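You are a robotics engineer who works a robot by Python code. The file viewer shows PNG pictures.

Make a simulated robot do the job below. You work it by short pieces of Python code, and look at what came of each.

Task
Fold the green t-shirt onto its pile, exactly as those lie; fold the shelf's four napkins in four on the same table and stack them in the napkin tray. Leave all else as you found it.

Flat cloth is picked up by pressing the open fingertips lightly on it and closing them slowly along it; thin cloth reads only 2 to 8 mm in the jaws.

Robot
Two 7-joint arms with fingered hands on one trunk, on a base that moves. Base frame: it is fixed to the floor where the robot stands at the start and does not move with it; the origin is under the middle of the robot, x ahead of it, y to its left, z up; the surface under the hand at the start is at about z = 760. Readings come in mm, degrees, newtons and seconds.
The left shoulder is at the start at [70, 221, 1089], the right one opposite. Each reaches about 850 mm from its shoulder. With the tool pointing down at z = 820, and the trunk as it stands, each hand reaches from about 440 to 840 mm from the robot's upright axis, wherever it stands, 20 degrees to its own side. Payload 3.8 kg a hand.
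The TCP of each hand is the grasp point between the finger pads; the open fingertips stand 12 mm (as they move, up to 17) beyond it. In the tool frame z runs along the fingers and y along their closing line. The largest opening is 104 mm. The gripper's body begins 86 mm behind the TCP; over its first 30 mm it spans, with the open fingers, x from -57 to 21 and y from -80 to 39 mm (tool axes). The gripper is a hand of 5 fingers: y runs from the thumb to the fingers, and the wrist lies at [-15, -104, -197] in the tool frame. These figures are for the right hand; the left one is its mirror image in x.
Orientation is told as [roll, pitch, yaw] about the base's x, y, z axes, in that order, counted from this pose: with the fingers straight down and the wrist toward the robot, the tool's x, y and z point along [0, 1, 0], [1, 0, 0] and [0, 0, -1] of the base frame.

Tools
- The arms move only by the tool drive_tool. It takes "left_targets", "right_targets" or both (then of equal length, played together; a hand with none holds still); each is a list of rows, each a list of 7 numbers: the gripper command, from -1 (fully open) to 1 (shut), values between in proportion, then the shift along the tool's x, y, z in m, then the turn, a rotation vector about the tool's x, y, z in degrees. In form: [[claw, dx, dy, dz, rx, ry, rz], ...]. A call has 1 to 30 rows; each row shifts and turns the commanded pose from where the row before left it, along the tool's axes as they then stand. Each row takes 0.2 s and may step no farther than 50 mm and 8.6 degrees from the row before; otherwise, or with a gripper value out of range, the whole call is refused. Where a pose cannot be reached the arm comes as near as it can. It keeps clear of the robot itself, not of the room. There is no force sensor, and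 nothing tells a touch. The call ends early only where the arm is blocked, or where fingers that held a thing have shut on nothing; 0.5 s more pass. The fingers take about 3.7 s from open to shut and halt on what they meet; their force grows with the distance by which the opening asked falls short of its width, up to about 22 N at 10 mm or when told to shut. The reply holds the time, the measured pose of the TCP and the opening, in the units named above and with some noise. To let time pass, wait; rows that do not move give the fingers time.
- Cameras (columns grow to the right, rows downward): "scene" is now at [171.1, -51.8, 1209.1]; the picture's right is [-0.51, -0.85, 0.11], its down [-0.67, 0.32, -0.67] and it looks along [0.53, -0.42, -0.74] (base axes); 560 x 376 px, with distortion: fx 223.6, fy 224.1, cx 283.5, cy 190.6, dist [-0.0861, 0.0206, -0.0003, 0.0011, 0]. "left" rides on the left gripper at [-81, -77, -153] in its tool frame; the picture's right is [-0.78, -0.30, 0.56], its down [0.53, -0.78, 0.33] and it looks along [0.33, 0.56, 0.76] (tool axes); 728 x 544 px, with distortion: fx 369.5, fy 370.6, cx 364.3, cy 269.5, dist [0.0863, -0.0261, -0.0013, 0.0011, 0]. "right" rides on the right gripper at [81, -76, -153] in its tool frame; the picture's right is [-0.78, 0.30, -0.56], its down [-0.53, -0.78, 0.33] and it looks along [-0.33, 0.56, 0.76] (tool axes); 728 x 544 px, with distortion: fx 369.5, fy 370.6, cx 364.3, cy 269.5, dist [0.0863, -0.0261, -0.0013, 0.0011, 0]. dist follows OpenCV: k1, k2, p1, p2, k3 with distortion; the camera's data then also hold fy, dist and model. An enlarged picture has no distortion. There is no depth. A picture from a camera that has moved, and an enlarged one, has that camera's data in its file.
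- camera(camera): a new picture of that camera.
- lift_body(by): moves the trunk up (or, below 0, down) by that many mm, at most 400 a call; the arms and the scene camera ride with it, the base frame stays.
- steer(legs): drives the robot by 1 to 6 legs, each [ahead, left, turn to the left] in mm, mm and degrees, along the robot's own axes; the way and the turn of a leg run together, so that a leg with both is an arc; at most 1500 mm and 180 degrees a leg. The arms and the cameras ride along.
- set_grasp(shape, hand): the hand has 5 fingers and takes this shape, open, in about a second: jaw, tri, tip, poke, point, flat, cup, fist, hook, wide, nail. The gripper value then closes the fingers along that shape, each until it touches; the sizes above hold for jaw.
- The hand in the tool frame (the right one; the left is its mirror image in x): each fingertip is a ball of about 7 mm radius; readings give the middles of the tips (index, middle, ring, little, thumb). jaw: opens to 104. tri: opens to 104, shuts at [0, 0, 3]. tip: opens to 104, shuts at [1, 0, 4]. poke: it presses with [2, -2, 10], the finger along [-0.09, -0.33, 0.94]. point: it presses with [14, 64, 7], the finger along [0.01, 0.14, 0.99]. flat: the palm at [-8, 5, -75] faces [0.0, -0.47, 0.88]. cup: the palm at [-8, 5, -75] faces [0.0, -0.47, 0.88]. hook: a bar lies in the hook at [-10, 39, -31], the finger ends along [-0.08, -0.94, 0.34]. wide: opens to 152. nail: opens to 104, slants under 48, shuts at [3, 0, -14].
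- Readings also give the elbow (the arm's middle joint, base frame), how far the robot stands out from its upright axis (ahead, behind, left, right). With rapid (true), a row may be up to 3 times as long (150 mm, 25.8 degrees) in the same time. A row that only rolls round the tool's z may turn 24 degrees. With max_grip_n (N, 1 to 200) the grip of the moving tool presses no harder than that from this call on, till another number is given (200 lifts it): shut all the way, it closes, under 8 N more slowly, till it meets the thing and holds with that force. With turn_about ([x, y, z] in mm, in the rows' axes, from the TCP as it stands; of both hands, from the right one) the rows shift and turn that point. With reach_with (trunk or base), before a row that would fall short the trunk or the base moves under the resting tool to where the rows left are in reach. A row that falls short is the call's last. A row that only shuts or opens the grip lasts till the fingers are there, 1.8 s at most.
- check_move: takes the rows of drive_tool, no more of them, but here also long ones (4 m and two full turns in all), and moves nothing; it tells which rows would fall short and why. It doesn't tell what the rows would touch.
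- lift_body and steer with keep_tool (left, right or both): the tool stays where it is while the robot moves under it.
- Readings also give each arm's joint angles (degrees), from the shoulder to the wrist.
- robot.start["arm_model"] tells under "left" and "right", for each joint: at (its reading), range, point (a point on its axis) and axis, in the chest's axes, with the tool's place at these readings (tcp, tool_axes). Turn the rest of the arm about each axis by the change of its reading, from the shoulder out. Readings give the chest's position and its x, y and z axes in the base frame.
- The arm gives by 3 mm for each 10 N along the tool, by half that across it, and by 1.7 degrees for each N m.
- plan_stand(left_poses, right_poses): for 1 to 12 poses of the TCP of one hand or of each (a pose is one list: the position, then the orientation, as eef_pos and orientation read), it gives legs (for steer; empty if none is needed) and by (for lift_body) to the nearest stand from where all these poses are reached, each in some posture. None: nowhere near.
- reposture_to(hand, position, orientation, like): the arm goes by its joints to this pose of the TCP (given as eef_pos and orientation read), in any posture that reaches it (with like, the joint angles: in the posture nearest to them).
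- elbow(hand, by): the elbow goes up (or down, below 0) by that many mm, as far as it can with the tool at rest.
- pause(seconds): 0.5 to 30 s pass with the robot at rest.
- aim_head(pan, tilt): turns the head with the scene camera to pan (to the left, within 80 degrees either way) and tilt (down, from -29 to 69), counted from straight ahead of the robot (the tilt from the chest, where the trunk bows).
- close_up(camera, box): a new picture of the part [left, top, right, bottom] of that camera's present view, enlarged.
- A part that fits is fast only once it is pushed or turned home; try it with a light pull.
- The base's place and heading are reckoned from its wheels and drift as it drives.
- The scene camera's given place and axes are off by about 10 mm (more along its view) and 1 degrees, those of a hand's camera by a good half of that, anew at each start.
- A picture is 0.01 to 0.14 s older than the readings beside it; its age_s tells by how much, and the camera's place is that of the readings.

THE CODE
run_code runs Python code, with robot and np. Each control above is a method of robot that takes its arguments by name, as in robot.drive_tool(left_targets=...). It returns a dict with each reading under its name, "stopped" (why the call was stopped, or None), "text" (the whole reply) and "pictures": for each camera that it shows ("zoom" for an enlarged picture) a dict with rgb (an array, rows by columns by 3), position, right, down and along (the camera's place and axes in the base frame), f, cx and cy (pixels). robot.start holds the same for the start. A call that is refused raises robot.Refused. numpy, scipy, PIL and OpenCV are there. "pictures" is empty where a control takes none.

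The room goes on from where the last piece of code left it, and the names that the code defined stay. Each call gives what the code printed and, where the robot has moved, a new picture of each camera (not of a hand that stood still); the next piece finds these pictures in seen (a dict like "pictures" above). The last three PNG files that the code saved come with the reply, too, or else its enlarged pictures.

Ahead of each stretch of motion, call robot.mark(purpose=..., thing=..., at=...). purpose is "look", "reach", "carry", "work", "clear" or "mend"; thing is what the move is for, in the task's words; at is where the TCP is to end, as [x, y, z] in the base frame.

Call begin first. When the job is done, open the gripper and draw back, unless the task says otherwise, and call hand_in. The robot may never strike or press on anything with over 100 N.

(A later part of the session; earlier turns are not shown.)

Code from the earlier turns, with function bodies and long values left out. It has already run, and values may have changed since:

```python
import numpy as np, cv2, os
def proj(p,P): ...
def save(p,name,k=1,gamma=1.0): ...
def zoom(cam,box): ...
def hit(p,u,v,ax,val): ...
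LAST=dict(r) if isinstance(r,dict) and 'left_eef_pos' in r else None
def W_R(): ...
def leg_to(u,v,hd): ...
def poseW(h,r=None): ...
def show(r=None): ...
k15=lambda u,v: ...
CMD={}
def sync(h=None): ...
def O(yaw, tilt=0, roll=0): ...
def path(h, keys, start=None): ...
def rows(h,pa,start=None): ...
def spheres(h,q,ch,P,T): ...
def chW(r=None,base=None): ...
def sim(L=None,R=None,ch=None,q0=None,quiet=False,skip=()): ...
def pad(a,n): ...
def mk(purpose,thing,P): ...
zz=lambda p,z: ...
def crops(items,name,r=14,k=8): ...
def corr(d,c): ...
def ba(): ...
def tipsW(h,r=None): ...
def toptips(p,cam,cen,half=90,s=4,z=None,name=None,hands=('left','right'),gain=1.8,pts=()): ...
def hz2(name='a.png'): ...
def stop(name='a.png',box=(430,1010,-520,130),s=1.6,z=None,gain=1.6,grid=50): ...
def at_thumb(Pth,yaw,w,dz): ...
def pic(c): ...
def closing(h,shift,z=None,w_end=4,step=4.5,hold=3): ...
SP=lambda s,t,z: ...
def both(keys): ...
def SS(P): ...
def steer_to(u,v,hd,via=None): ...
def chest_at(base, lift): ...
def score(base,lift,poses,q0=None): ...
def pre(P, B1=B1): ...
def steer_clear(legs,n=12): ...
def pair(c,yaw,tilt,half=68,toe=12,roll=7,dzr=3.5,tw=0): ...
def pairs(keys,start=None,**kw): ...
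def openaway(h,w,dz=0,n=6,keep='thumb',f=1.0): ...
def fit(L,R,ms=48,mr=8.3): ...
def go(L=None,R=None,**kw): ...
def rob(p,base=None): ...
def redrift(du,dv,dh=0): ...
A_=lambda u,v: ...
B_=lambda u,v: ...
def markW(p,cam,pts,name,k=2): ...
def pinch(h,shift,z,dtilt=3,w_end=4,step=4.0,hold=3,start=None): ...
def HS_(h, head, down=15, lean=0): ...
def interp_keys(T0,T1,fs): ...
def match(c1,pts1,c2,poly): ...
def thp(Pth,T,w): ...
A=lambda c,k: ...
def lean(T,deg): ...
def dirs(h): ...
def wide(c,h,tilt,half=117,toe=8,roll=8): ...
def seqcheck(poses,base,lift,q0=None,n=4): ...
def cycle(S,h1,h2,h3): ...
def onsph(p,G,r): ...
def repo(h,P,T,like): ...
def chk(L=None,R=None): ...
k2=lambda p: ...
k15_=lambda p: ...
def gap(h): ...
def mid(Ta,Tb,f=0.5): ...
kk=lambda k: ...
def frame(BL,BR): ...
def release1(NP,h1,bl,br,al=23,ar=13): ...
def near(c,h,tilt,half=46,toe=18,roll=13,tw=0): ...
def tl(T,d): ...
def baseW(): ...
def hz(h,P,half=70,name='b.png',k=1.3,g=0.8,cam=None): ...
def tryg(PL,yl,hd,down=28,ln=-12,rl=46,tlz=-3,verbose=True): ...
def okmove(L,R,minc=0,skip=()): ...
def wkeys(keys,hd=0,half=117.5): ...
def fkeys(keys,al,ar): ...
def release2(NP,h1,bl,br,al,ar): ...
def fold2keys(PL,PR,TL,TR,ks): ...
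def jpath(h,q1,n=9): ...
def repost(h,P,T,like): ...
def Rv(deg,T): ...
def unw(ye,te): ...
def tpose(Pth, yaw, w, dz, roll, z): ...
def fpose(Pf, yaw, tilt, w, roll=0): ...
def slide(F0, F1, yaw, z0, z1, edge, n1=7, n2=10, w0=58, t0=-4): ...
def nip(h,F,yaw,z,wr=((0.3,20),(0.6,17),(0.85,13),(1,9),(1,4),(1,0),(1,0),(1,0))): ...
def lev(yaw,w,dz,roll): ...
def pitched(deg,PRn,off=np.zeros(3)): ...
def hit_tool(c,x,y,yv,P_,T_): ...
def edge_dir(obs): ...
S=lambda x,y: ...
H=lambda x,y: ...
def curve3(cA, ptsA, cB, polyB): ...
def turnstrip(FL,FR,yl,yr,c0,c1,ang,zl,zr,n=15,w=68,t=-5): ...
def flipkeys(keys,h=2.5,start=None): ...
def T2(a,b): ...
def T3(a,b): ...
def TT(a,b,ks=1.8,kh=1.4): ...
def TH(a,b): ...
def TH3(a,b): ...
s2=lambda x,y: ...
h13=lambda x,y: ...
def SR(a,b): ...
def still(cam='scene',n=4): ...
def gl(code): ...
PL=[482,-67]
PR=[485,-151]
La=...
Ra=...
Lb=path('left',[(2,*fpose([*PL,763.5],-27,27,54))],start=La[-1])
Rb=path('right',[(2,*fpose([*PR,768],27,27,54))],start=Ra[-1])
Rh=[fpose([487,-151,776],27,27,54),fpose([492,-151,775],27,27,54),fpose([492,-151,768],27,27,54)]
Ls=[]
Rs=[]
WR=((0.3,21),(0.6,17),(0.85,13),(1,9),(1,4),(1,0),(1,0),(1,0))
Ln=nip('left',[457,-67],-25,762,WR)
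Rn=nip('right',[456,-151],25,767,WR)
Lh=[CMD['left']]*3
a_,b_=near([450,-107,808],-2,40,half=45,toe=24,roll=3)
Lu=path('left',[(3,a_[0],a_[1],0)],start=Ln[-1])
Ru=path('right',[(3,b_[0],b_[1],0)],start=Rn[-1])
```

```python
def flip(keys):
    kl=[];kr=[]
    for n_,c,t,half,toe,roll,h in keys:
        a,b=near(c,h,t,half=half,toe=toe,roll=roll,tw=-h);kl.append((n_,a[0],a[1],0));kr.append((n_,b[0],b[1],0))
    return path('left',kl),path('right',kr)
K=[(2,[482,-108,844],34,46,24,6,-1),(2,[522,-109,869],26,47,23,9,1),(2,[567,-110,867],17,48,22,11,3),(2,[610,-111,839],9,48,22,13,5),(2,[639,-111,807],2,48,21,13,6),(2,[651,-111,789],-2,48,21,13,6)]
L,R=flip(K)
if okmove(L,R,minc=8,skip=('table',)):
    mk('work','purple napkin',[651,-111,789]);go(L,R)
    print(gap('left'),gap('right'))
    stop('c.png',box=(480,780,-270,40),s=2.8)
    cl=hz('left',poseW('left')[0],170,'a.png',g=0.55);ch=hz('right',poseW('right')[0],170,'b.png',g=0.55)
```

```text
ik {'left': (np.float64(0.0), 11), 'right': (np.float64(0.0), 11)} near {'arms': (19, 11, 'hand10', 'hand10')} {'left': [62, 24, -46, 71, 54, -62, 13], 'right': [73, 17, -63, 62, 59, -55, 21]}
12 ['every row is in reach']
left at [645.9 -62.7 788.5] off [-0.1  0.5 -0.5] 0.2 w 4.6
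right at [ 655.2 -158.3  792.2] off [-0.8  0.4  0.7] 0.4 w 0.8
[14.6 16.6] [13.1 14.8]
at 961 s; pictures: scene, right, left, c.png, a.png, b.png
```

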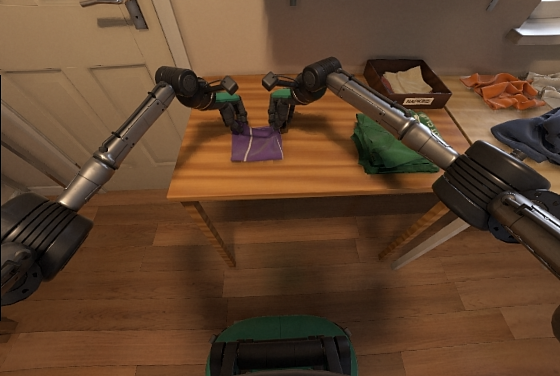

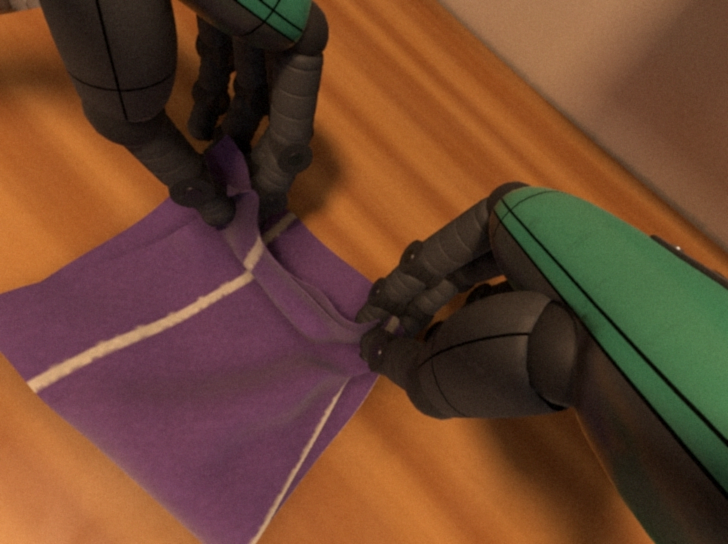

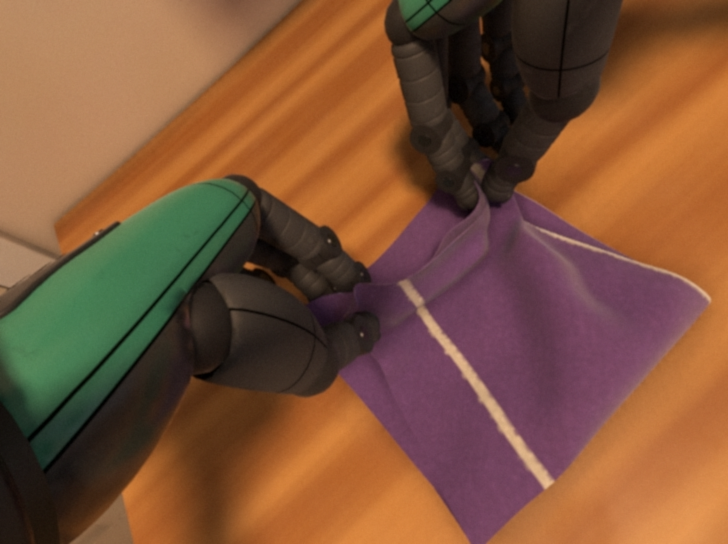

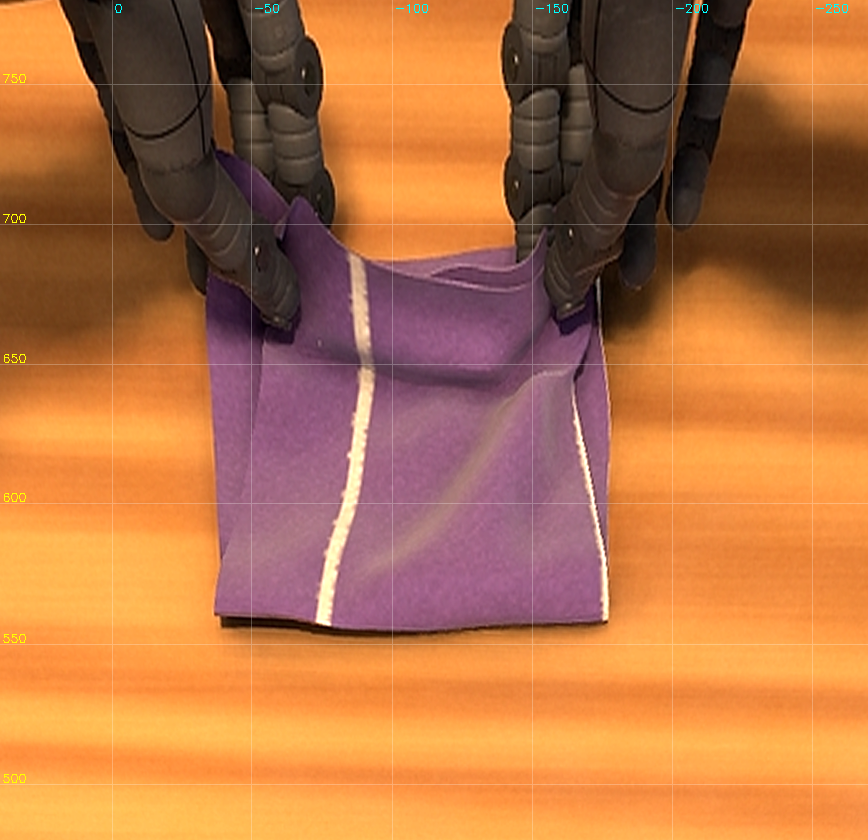

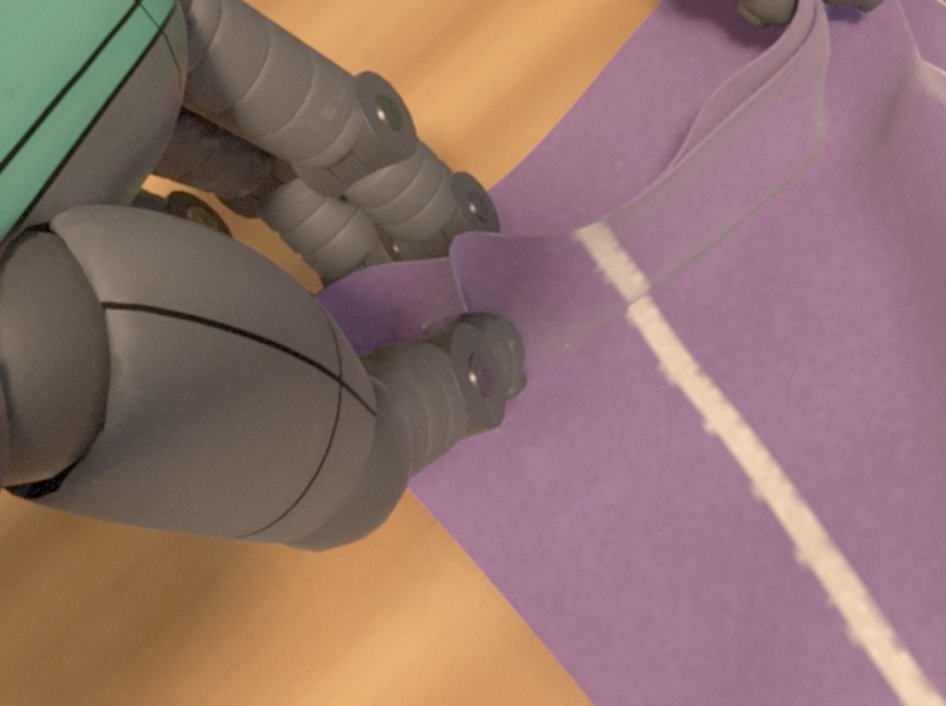

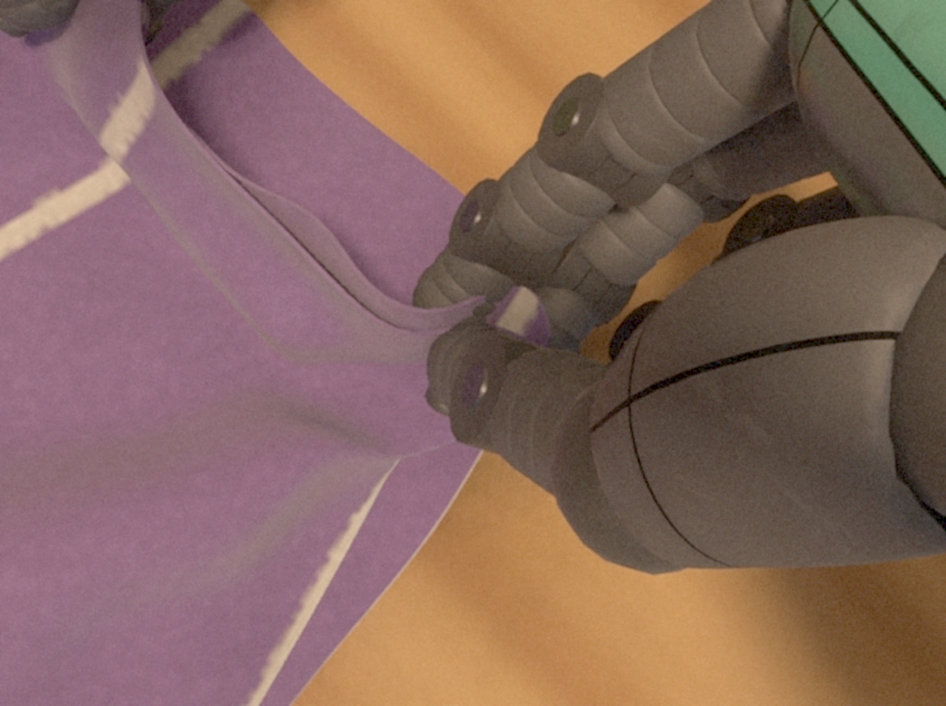

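```python
a_=TH3((593,228),(148,68));b_=TH3((640,305),(118,170));print(a_,b_,np.linalg.norm(a_[0]-b_[0]))
print('far edge',[hit(ch,*h13(*p),2,764).round() for p in [(245,5),(330,90),(455,187)]],[hit(cl,*h13(*p),2,763).round() for p in [(490,190),(580,95),(660,3)]])
print('edge',curve3(cl,np.array([(660,185),(720,125),(790,50)])/1.3,ch,np.array([(148,68),(200,140),(260,205),(330,275),(390,322),(420,332)])/1.3))
print('base',curve3(cl,np.array([(720,245),(810,165)])/1.3,ch,np.array([(118,170),(190,255),(260,335),(300,358)])/1.3))
```

```text
(array([641.1, -90.9, 807.4]), [2.5, 2.5]) (array([640.1, -90.4, 772.2]), [1.5, 1.5]) 35.21775120589041
far edge [array([690., -76., 764.]), array([ 690., -101.,  764.]), array([ 694., -134.,  764.])] [array([686., -87., 763.]), array([ 687., -116.,  763.]), array([ 690., -143.,  763.])]
edge [([677.0, -119.0, 726.0], 0.0), ([683.0, -143.0, 715.0], 0.4), ([645.0, -138.0, 795.0], 1.7)]
base [([657.0, -119.0, 721.0], 0.0), ([635.0, -129.0, 778.0], 2.0)]
at 961 s; pictures: none, as the robot has not moved
```

```python
L=path('left',[(2,[649,-65,781.5],O(-21,-2,-12),0),(3,[652,-65,780],O(-22,-3,-11),20),(4,[698,-63,779],O(-22,-1,-11),24),(2,[706,-55,806],O(-21,6,-10),28),(3,[665,10,880],O(-17,14,-7),30),(5,[490,100,950],O(-8,14,-3),36)])
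R=path('right',[(2,[665,-163,786],O(24,-2,12),0),(3,[668,-163,785],O(25,-3,11),20),(4,[710,-163,784],O(25,-1,11),24),(2,[718,-168,811],O(23,6,10),28),(3,[670,-162,850],O(16,4,6),40),(5,[565,-112,828],O(4,-2,2),56)])
if okmove(L,R,minc=5,skip=('table',)):
    mk('work','purple napkin',[710,-163,784]);go(L[:9],R[:9])
    mk('clear','purple napkin',R[-1][0]);go(L[9:],R[9:])
    stop('c.png',box=(480,780,-270,40),s=2.8)
    ch=hz('right',[620,-105,768],230,'b.png',g=0.55)
```

```text
ik {'left': (np.float64(0.2), 5), 'right': (np.float64(0.3), 5)} near {'arms': (16, 4, 'hand10', 'hand10')} {'left': [29, 79, -14, 134, 54, -59, 46], 'right': [74, 17, -71, 90, 34, -81, 62]}
20 ['every row is in reach']
left at [697.5 -63.  778.9] off [-0.5 -0.  -0.1] 0.3 w 24.4
right at [ 709.6 -163.5  784.6] off [-0.4 -0.5  0.6] 0.4 w 23.0
left at [490.3  99.7 949.3] off [ 0.3 -0.3 -0.7] 0.1 w 36.0
right at [ 564.4 -113.   828.3] off [-0.6 -1.   0.3] 0.2 w 54.8
at 966 s; pictures: scene, right, left, c.png, b.png
```

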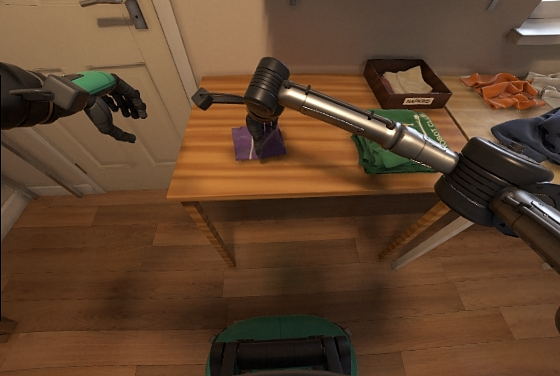

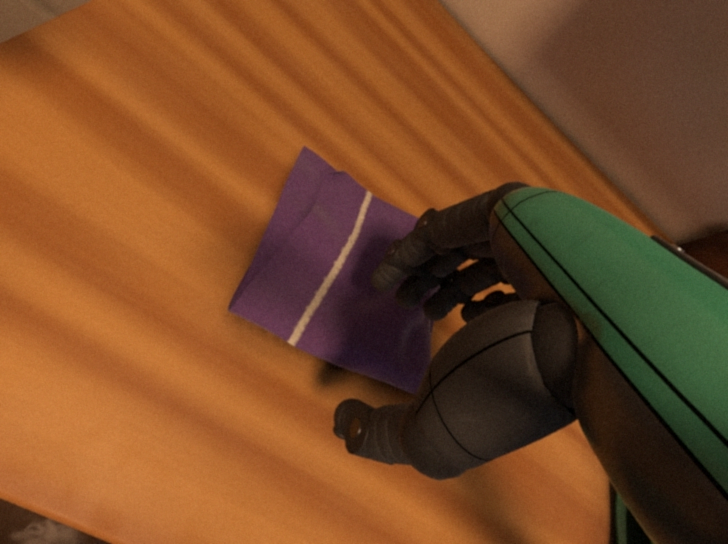

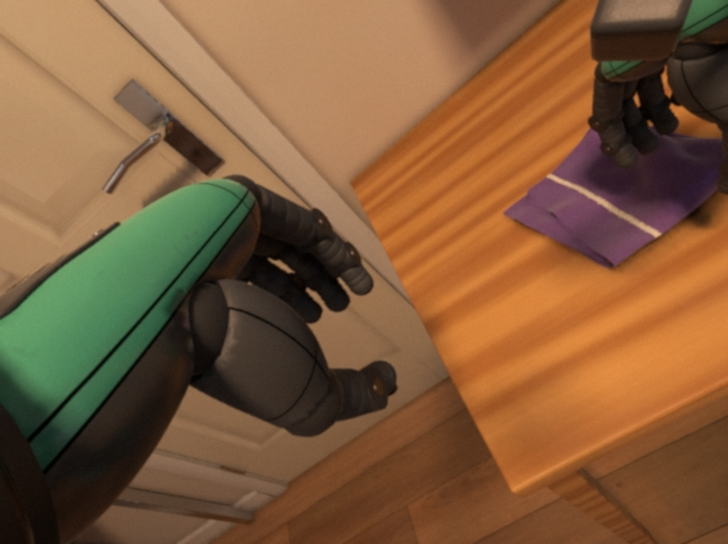

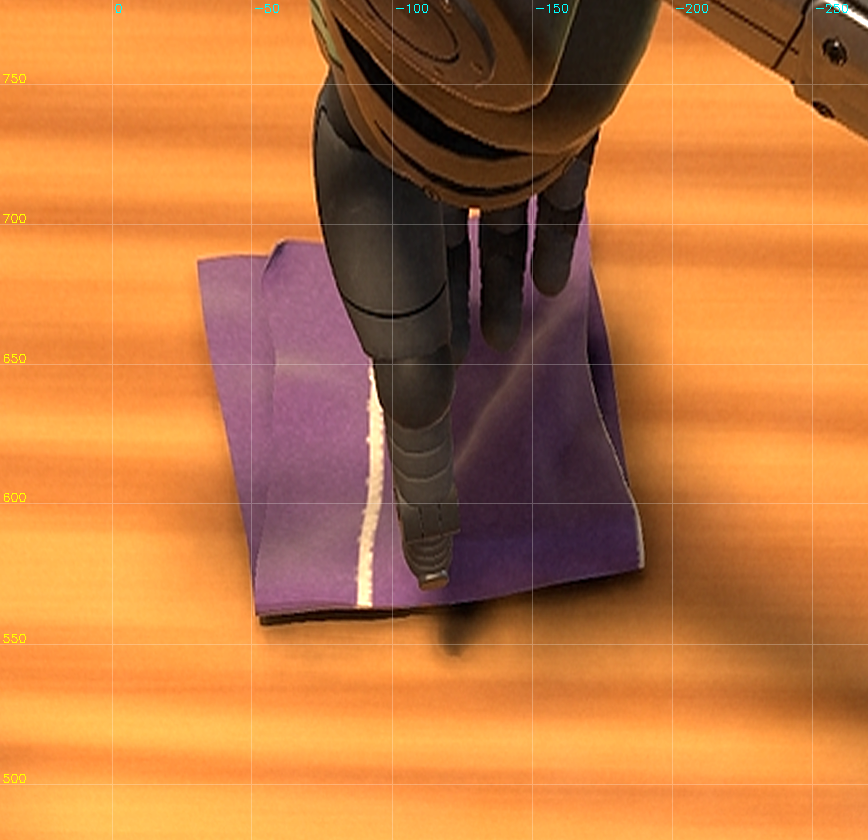

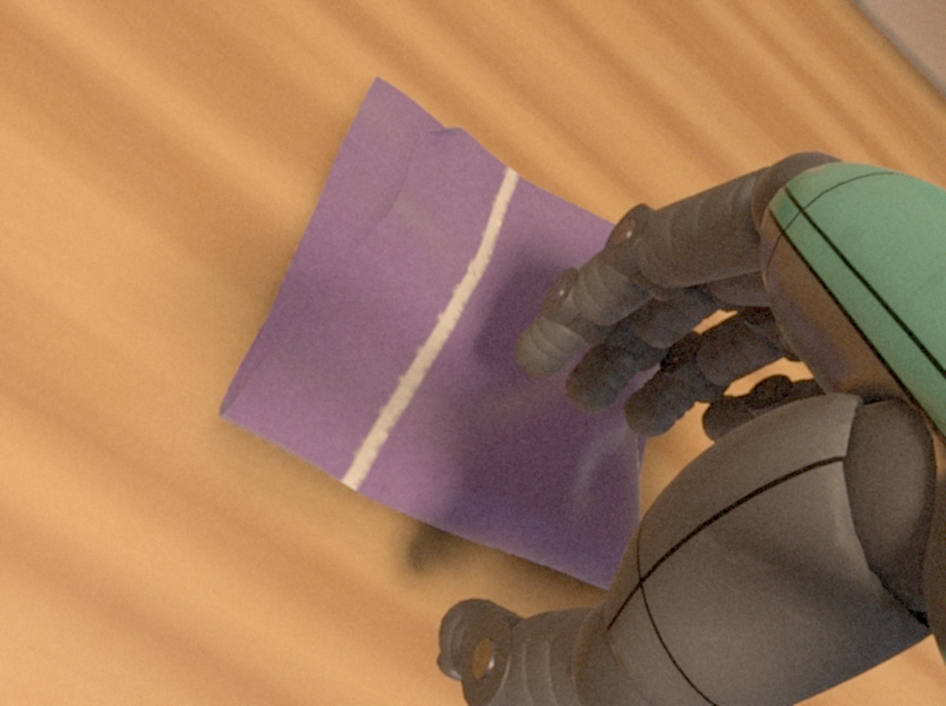

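```python
F0=[602,-109];F1=[453,-109]
R=path('right',[(2,*fpose([603,-109,795],2,-4,58)),(2,*fpose([*F0,772],1,-4,58))])
R+=slide(F0,F1,1,772,769.5,448,n1=7,n2=10)
if okmove(None,R,minc=5,skip=('table',)):
    mk('reach','purple napkin',R[3][0]);go(None,R[:4]);print(tipsW('right').round(1))
    mk('work','purple napkin',R[-1][0]);go(None,R[4:]);print(tipsW('right').round(1))
    stop('c.png',box=(380,680,-270,40),s=2.8)
    ch=hz('right',poseW('right')[0],150,'b.png',g=0.55)
```

```text
ik {'left': (0, 0), 'right': (np.float64(0.3), 1)} near {} {'left': [30, 80, -15, 134, 54, -59, 46], 'right': [61, 22, -103, 113, -29, -95, 100]}
21 ['every row is in reach']
right at [ 565.2 -110.1  779.9] off [-0.7 -0.5  1.2] 0.4 w 57.0
[[ 601.  -104.   773.1]
 [ 601.1 -119.8  773.2]
 [ 603.2 -137.2  776.9]
 [ 605.3 -152.   788.6]
 [ 528.5 -111.2  779.3]]
right at [ 436.2 -109.6  765.1] off [-0.3 -0.3  2.8] 0.6 w 20.8
[[ 453.1 -103.5  772.3]
 [ 454.3 -120.3  774.1]
 [ 448.7 -137.5  775.3]
 [ 442.6 -151.4  784.5]
 [ 426.4 -110.1  753.9]]
at 971 s; pictures: scene, right, c.png, b.png
```

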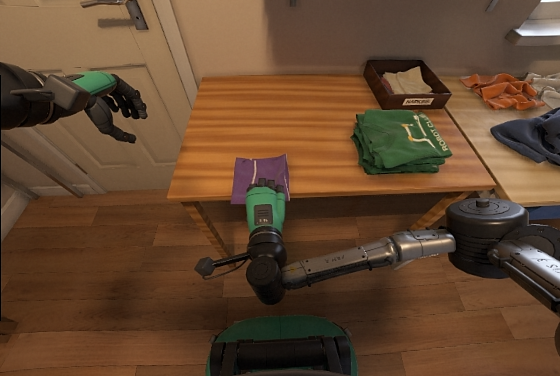

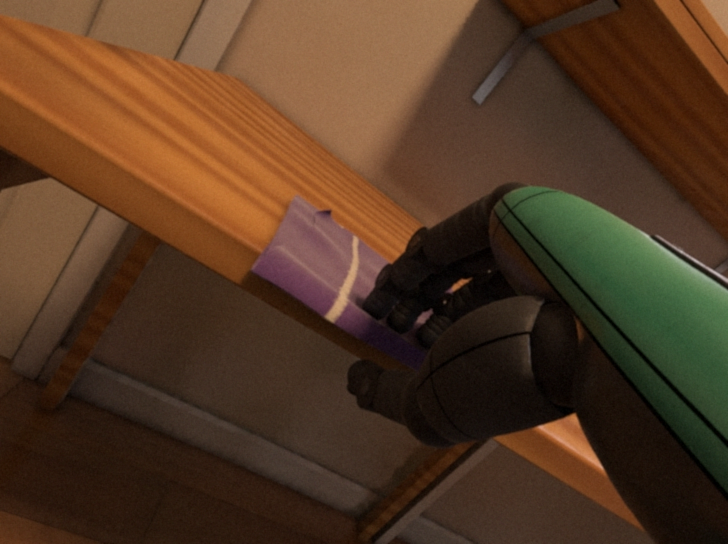

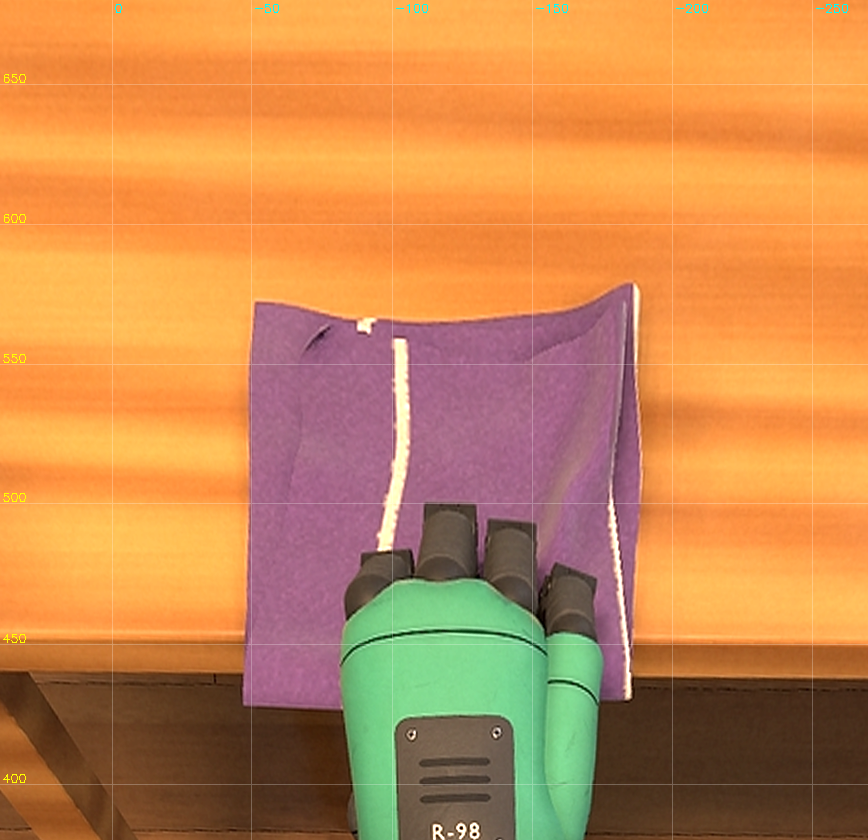

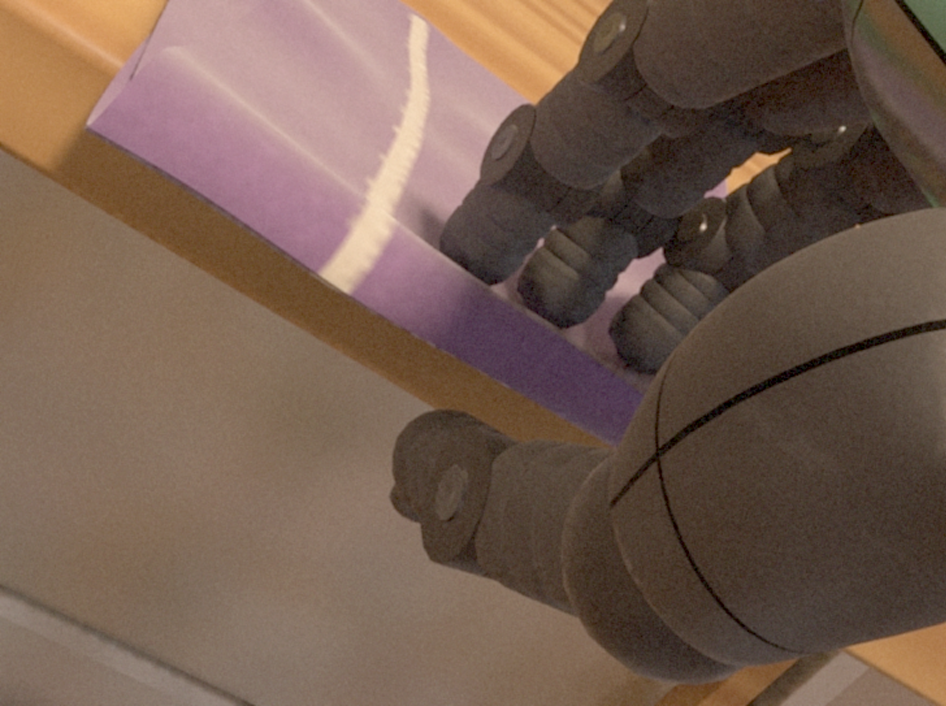

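```python
Rn=nip('right',[453,-109],1,769.5)
if okmove(None,Rn,minc=5,skip=('table',)):
    mk('reach','purple napkin',Rn[-1][0]);go(None,Rn,max_grip_n=18);print(gap('right'),tipsW('right').round(1))
    g=gap('right')
    if min(g)>14.5:
        R=path('right',[(2,[444,-111,795],O(1,41,0),0),(3,[480,-116,858],O(1,27,0),0),(3,[512,-128,925],O(1,13,0),0),(3,[516,-205,972],O(3,6,0),0),(4,[495,-338,980],O(5,4,0),0)])
        if okmove(None,R,minc=5,skip=('table',)):
            mk('carry','purple napkin',R[-1][0]);go(None,R);print(gap('right'))
    cs=hz('right',poseW('right')[0]-[0,0,55],70,'a.png',cam='scene',g=0.6)
    ch=hz('right',poseW('right')[0]-[0,0,40],200,'b.png',g=0.55)
```

```text
ik {'left': (0, 0), 'right': (np.float64(0.1), 3)} near {} {'left': [30, 80, -15, 134, 54, -59, 46], 'right': [60, 21, -107, 110, -39, -98, 103]}
8 ['every row is in reach']
right at [ 435.6 -112.5  769.3] off [-0.1 -1.4  0.8] 0.1 w 5.8
[10.2 11.6] [[ 444.3 -106.1  773.2]
 [ 441.6 -123.6  772.9]
 [ 440.4 -140.2  774. ]
 [ 433.7 -156.   782.9]
 [ 436.8 -112.9  772.9]]
at 973 s; pictures: scene, right, a.png, b.png
```

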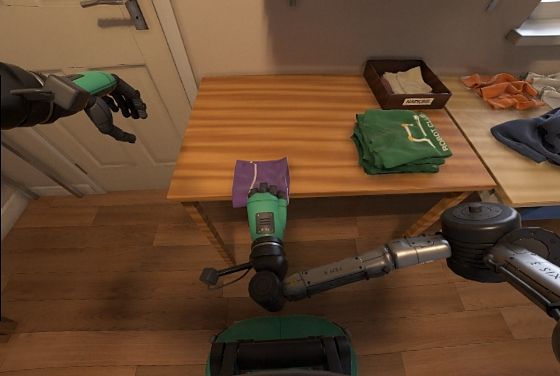

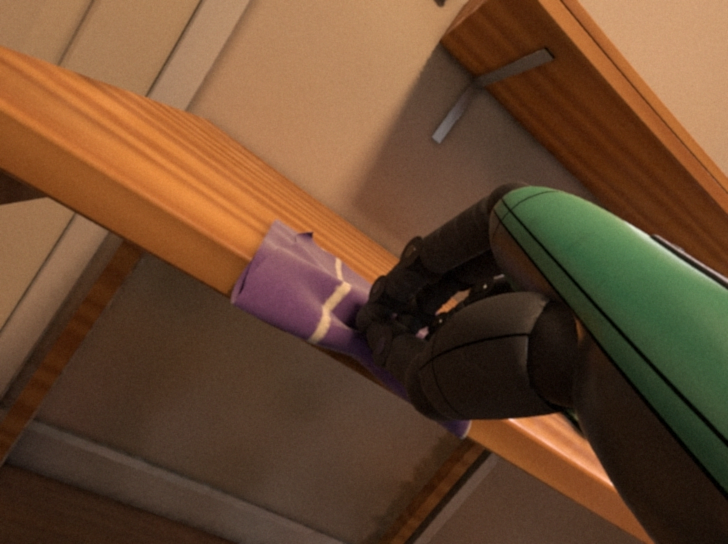

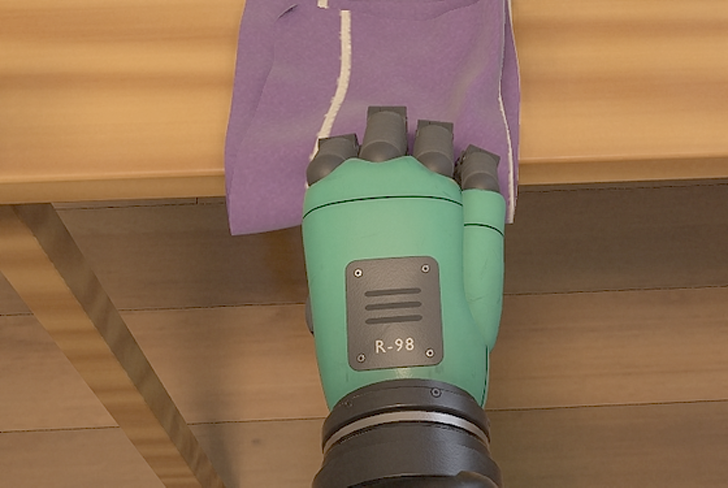

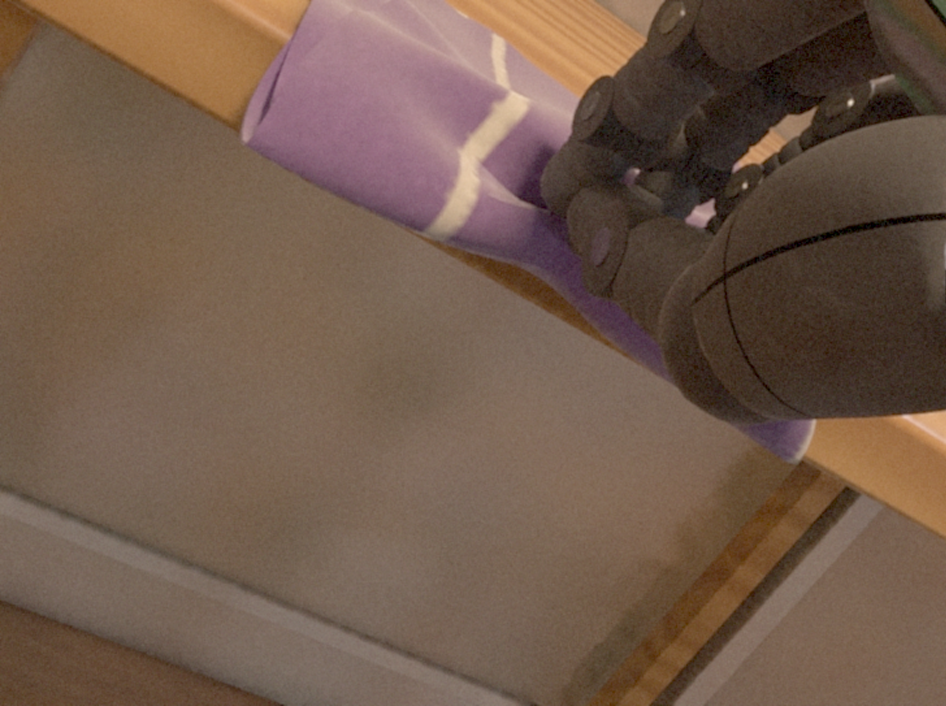

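```python
print(T2((232,235),(243,140)),T2((512,222),(795,462)))
for p in [(437,238),(530,270),(600,325)]:
    print([hit(ch,*h13(*p),2,z).round().tolist() for z in (762,756,750)])
cl=hz('left',[440,-100,765],120,'a.png',g=0.55)
print(proj(cl,[[440,-100,765]]))
```

```text
(array([423. , -50. , 756.1]), [2.9, 2.9]) (array([ 426.2, -180.3,  752.2]), [2.2, 2.2])
[[416.0, -81.0, 762.0], [430.0, -86.0, 756.0], [445.0, -91.0, 750.0]]
[[424.0, -102.0, 762.0], [439.0, -109.0, 756.0], [455.0, -116.0, 750.0]]
[[418.0, -116.0, 762.0], [433.0, -125.0, 756.0], [447.0, -133.0, 750.0]]
[[1061.90836727  264.06855436]]
at 973 s; pictures: a.png
```

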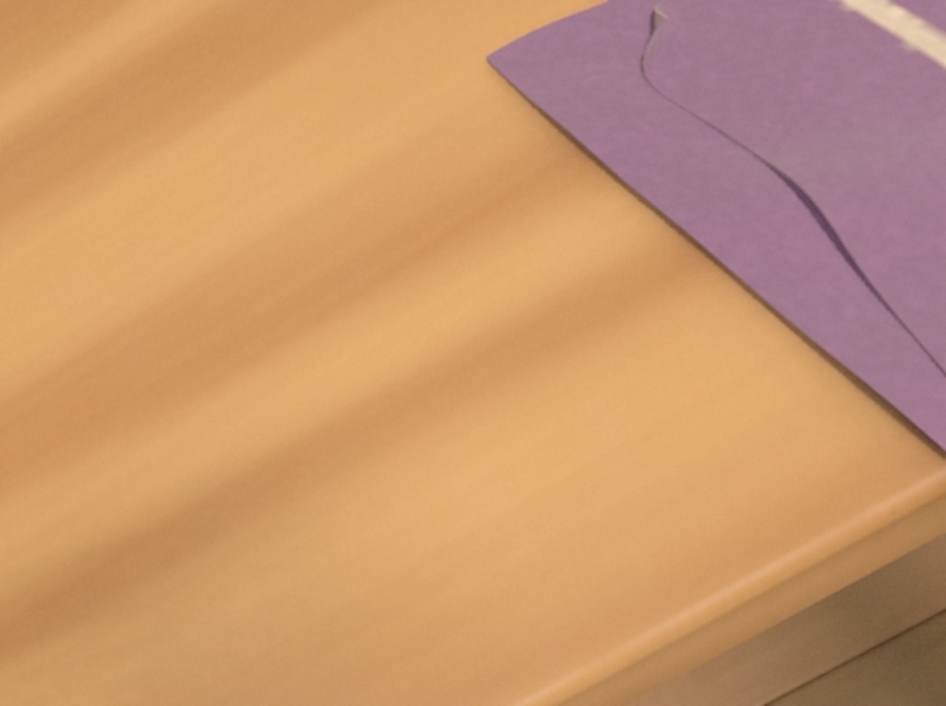

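```python
v_=-112
R=path('right',[(2,*fpose([446,v_,779],1,38,10)),(3,*fpose([449,v_,780],1,20,28)),(2,*fpose([453,v_,775],1,28,39)),(2,*fpose([453,v_,769.5],1,41,38)),(2,*fpose([452,v_,769.5],1,50,28))])
Rn=[fpose([452-7*f,v_,769.5+1.0*f],1,50,w) for f,w in ((0.15,24),(0.35,19),(0.6,14),(0.85,9),(1,4),(1,0),(1,0),(1,0))]
print(np.array([(p+T@np.array([0,-(w+15)/2,3]))[[0,2]] for p,T,w in R+Rn]).round().tolist())
if okmove(None,R+Rn,minc=5,skip=('table',)):
    mk('mend','purple napkin',Rn[-1][0]);go(None,R);print(tipsW('right').round(1))
    ch=hz('right',poseW('right')[0],150,'b.png',g=0.55)
```

```text
[[429.0, 763.0], [426.0, 765.0], [420.0, 765.0], [413.0, 766.0], [408.0, 766.0], [406.0, 760.0], [405.0, 751.0], [408.0, 742.0], [412.0, 736.0], [418.0, 736.0], [423.0, 737.0], [425.0, 741.0], [427.0, 745.0], [428.0, 749.0], [430.0, 753.0], [432.0, 757.0], [434.0, 760.0], [434.0, 760.0], [434.0, 760.0]]
ik {'left': (0, 0), 'right': (np.float64(0.0), 18)} near {} {'left': [30, 80, -15, 134, 54, -59, 46], 'right': [59, 20, -108, 108, -44, -98, 104]}
19 ['every row is in reach']
right at [ 433.  -112.2  758.1] off [-2.   0.1  2.4] 0.6 w 29.6
[[ 450.  -106.   772.8]
 [ 451.1 -122.5  773.2]
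 [ 446.4 -139.8  774.4]
 [ 437.7 -154.4  782.2]
 [ 422.8 -111.9  741.7]]
at 976 s; pictures: scene, right, b.png
```

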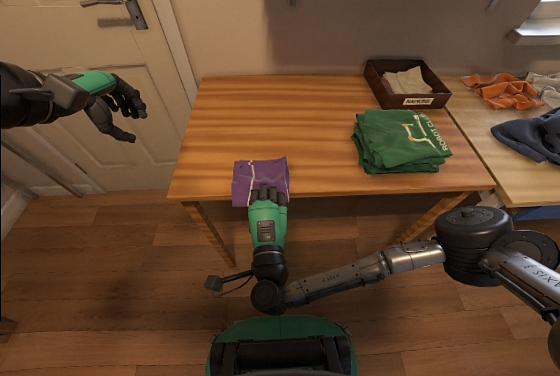

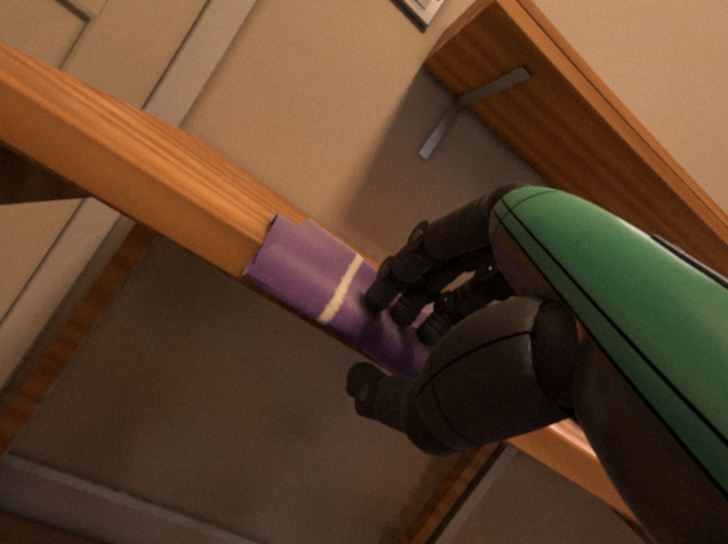

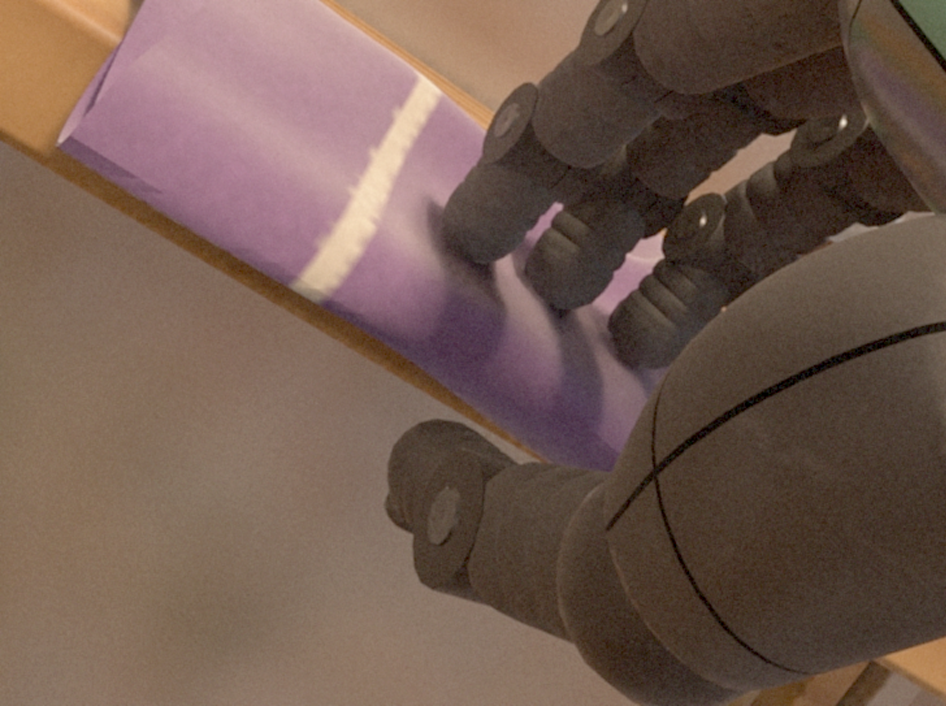

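```python
R=[fpose([452,v_,769.5],1,56,28),fpose([452,v_,769.5],1,61,27)]
Rn=[fpose([452-7*f,v_,769.5+1.0*f],1,t,w) for f,w,t in ((0.15,23,62),(0.35,18,62),(0.6,13,61),(0.85,8,59),(1,4,56),(1,0,54),(1,0,54),(1,0,54))]
print(np.array([(p+T@np.array([0,-(w+15)/2,3]))[[0,2]] for p,T,w in R+Rn]).round().tolist())
if okmove(None,R+Rn,minc=5,skip=('table',)):
    go(None,R+Rn);print(tipsW('right').round(1),gap('right'))
    ch=hz('right',poseW('right')[0],130,'b.png',g=0.55)
```

```text
[[427.0, 735.0], [431.0, 733.0], [432.0, 737.0], [433.0, 741.0], [433.0, 746.0], [433.0, 751.0], [433.0, 755.0], [435.0, 759.0], [435.0, 759.0], [435.0, 759.0]]
ik {'left': (0, 0), 'right': (np.float64(0.1), 4)} near {} {'left': [30, 80, -15, 134, 54, -59, 46], 'right': [59, 19, -110, 105, -48, -99, 106]}
10 ['every row is in reach']
right at [ 435.8 -113.6  768.2] off [-1.4 -1.4  1.3] 0.6 w 0.0
[[ 440.8 -106.4  768.1]
 [ 442.7 -124.2  769.1]
 [ 437.5 -141.5  767.8]
 [ 428.8 -157.   776.2]
 [ 433.4 -113.2  759.1]] [13.5 17.6]
at 979 s; pictures: scene, right, b.png
```

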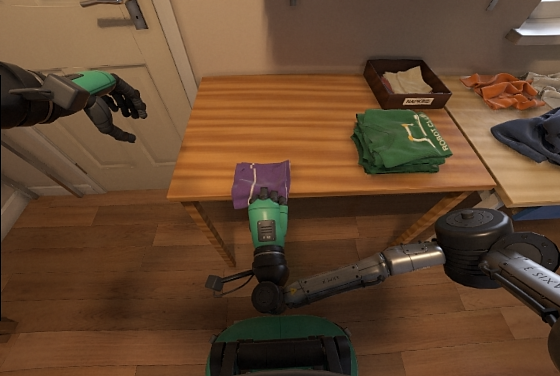

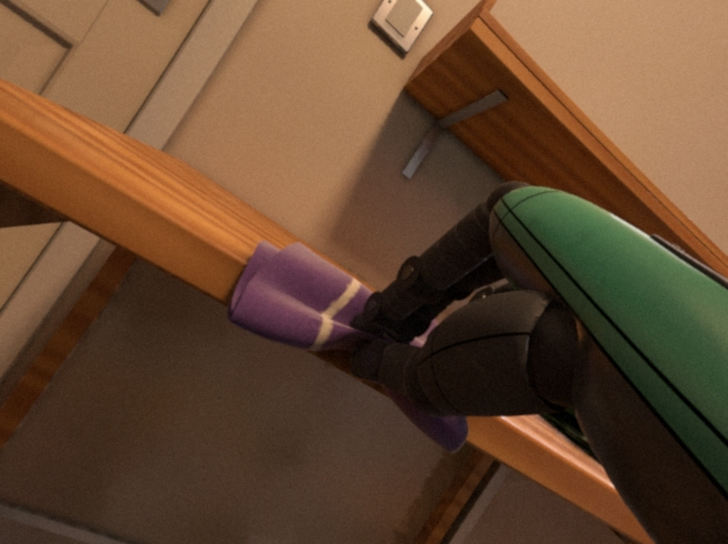

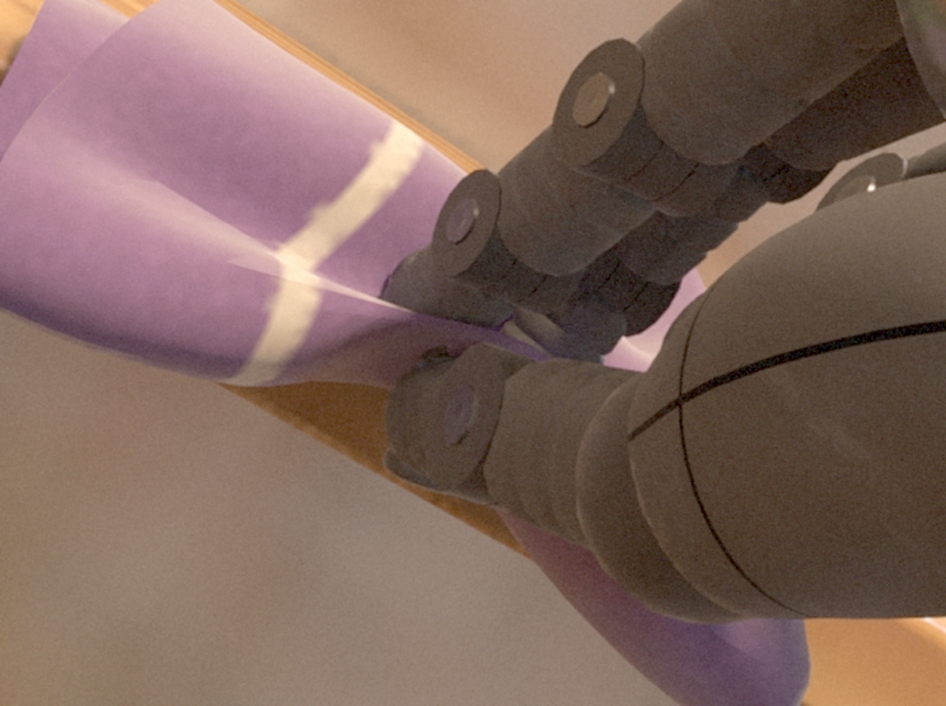

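```python
R=path('right',[(2,[444,-113,795],O(1,46,0),0),(3,[476,-116,850],O(1,28,0),0)])
if okmove(None,R,minc=5,skip=('table',)):
    mk('carry','purple napkin',[495,-338,980]);go(None,R);print(gap('right'))
    cs=hz('right',poseW('right')[0]-[-20,0,45],55,'a.png',cam='scene',g=0.6,k=1.6)
    ch=hz('right',poseW('right')[0]-[0,0,25],200,'b.png',g=0.5)
    cl=hz('left',poseW('right')[0]-[-30,0,40],170,'c.png',g=0.5)
```

```text
ik {'left': (0, 0), 'right': (np.float64(0.0), 4)} near {} {'left': [30, 80, -15, 134, 54, -59, 46], 'right': [67, 25, -86, 121, -7, -94, 85]}
5 ['every row is in reach']
right at [ 475.1 -117.2  851.2] off [-0.9 -1.2  1.2] 0.2 w 0.0
[14.4 17.6]
at 981 s; pictures: scene, right, a.png, b.png, c.png
```

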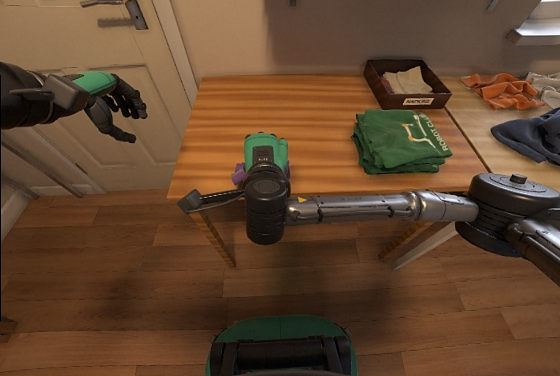

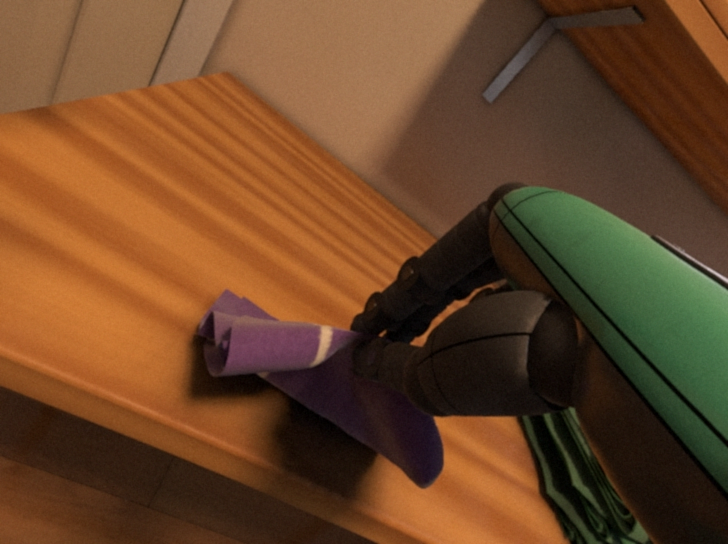

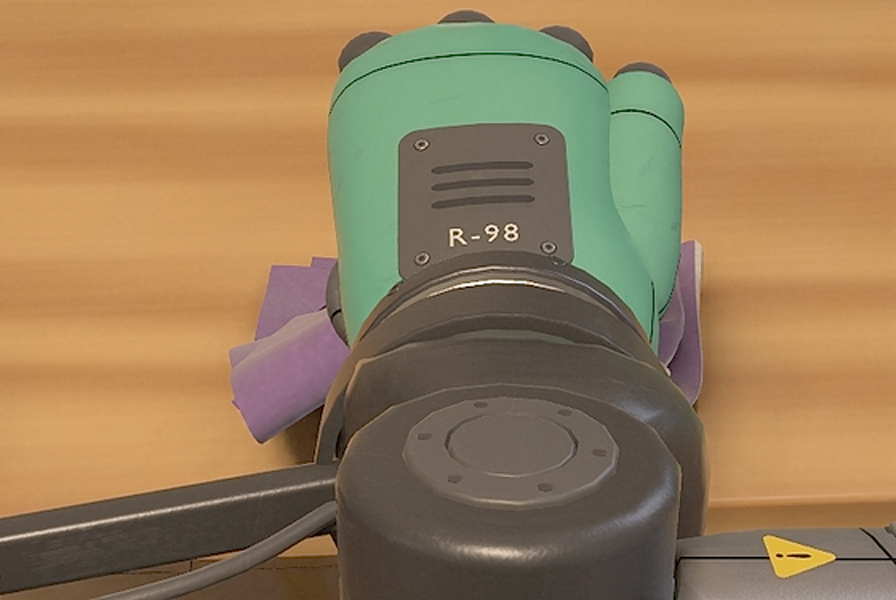

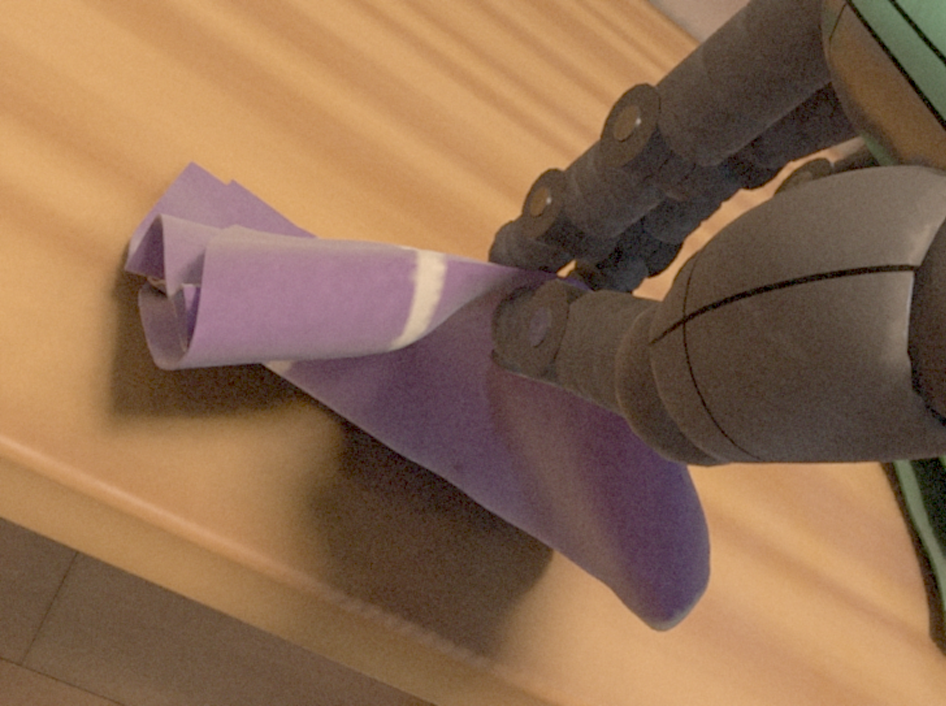

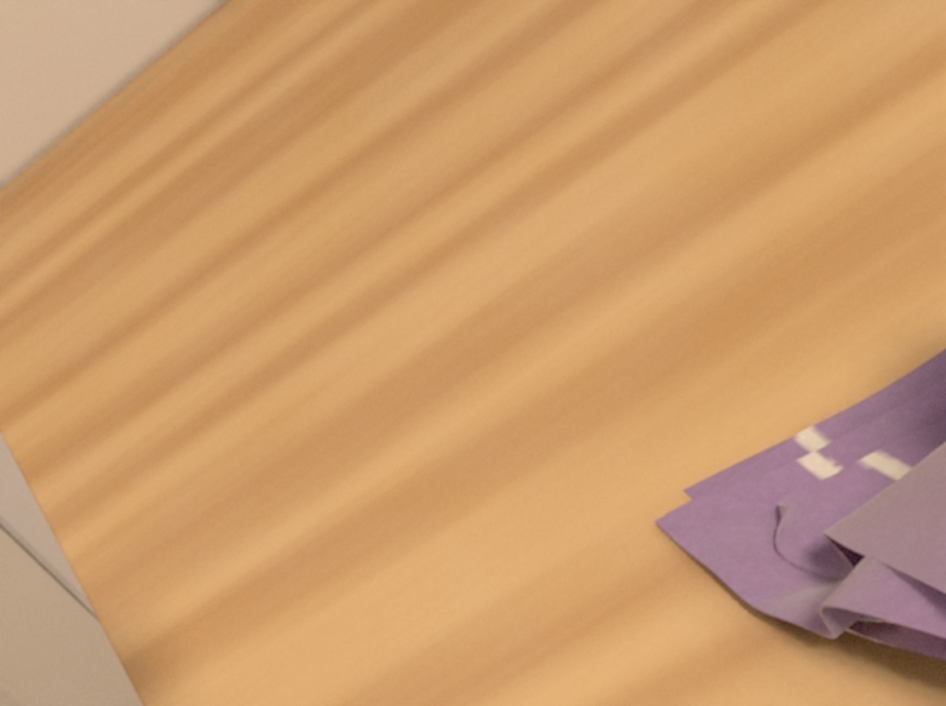

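```python
ch2=hz('right',poseW('right')[0],55,'a.png',g=0.4,k=1.3)
P0=poseW('right')[0]
p=pic('right');z=zoom('right',[175,270,305,390]);save(z,'b.png',1.3,0.45)
p=pic('left');save(p,'c.png',1.3,0.55)
print(LAST['right_fingertips'])
```

```text
[[6.7, 4.0, 5.2], [-10.8, 4.7, 4.8], [-28.0, 0.4, 1.0], [-43.2, 2.0, -11.3], [0.4, -8.8, 3.4]]
at 981 s; pictures: a.png, b.png, c.png
```

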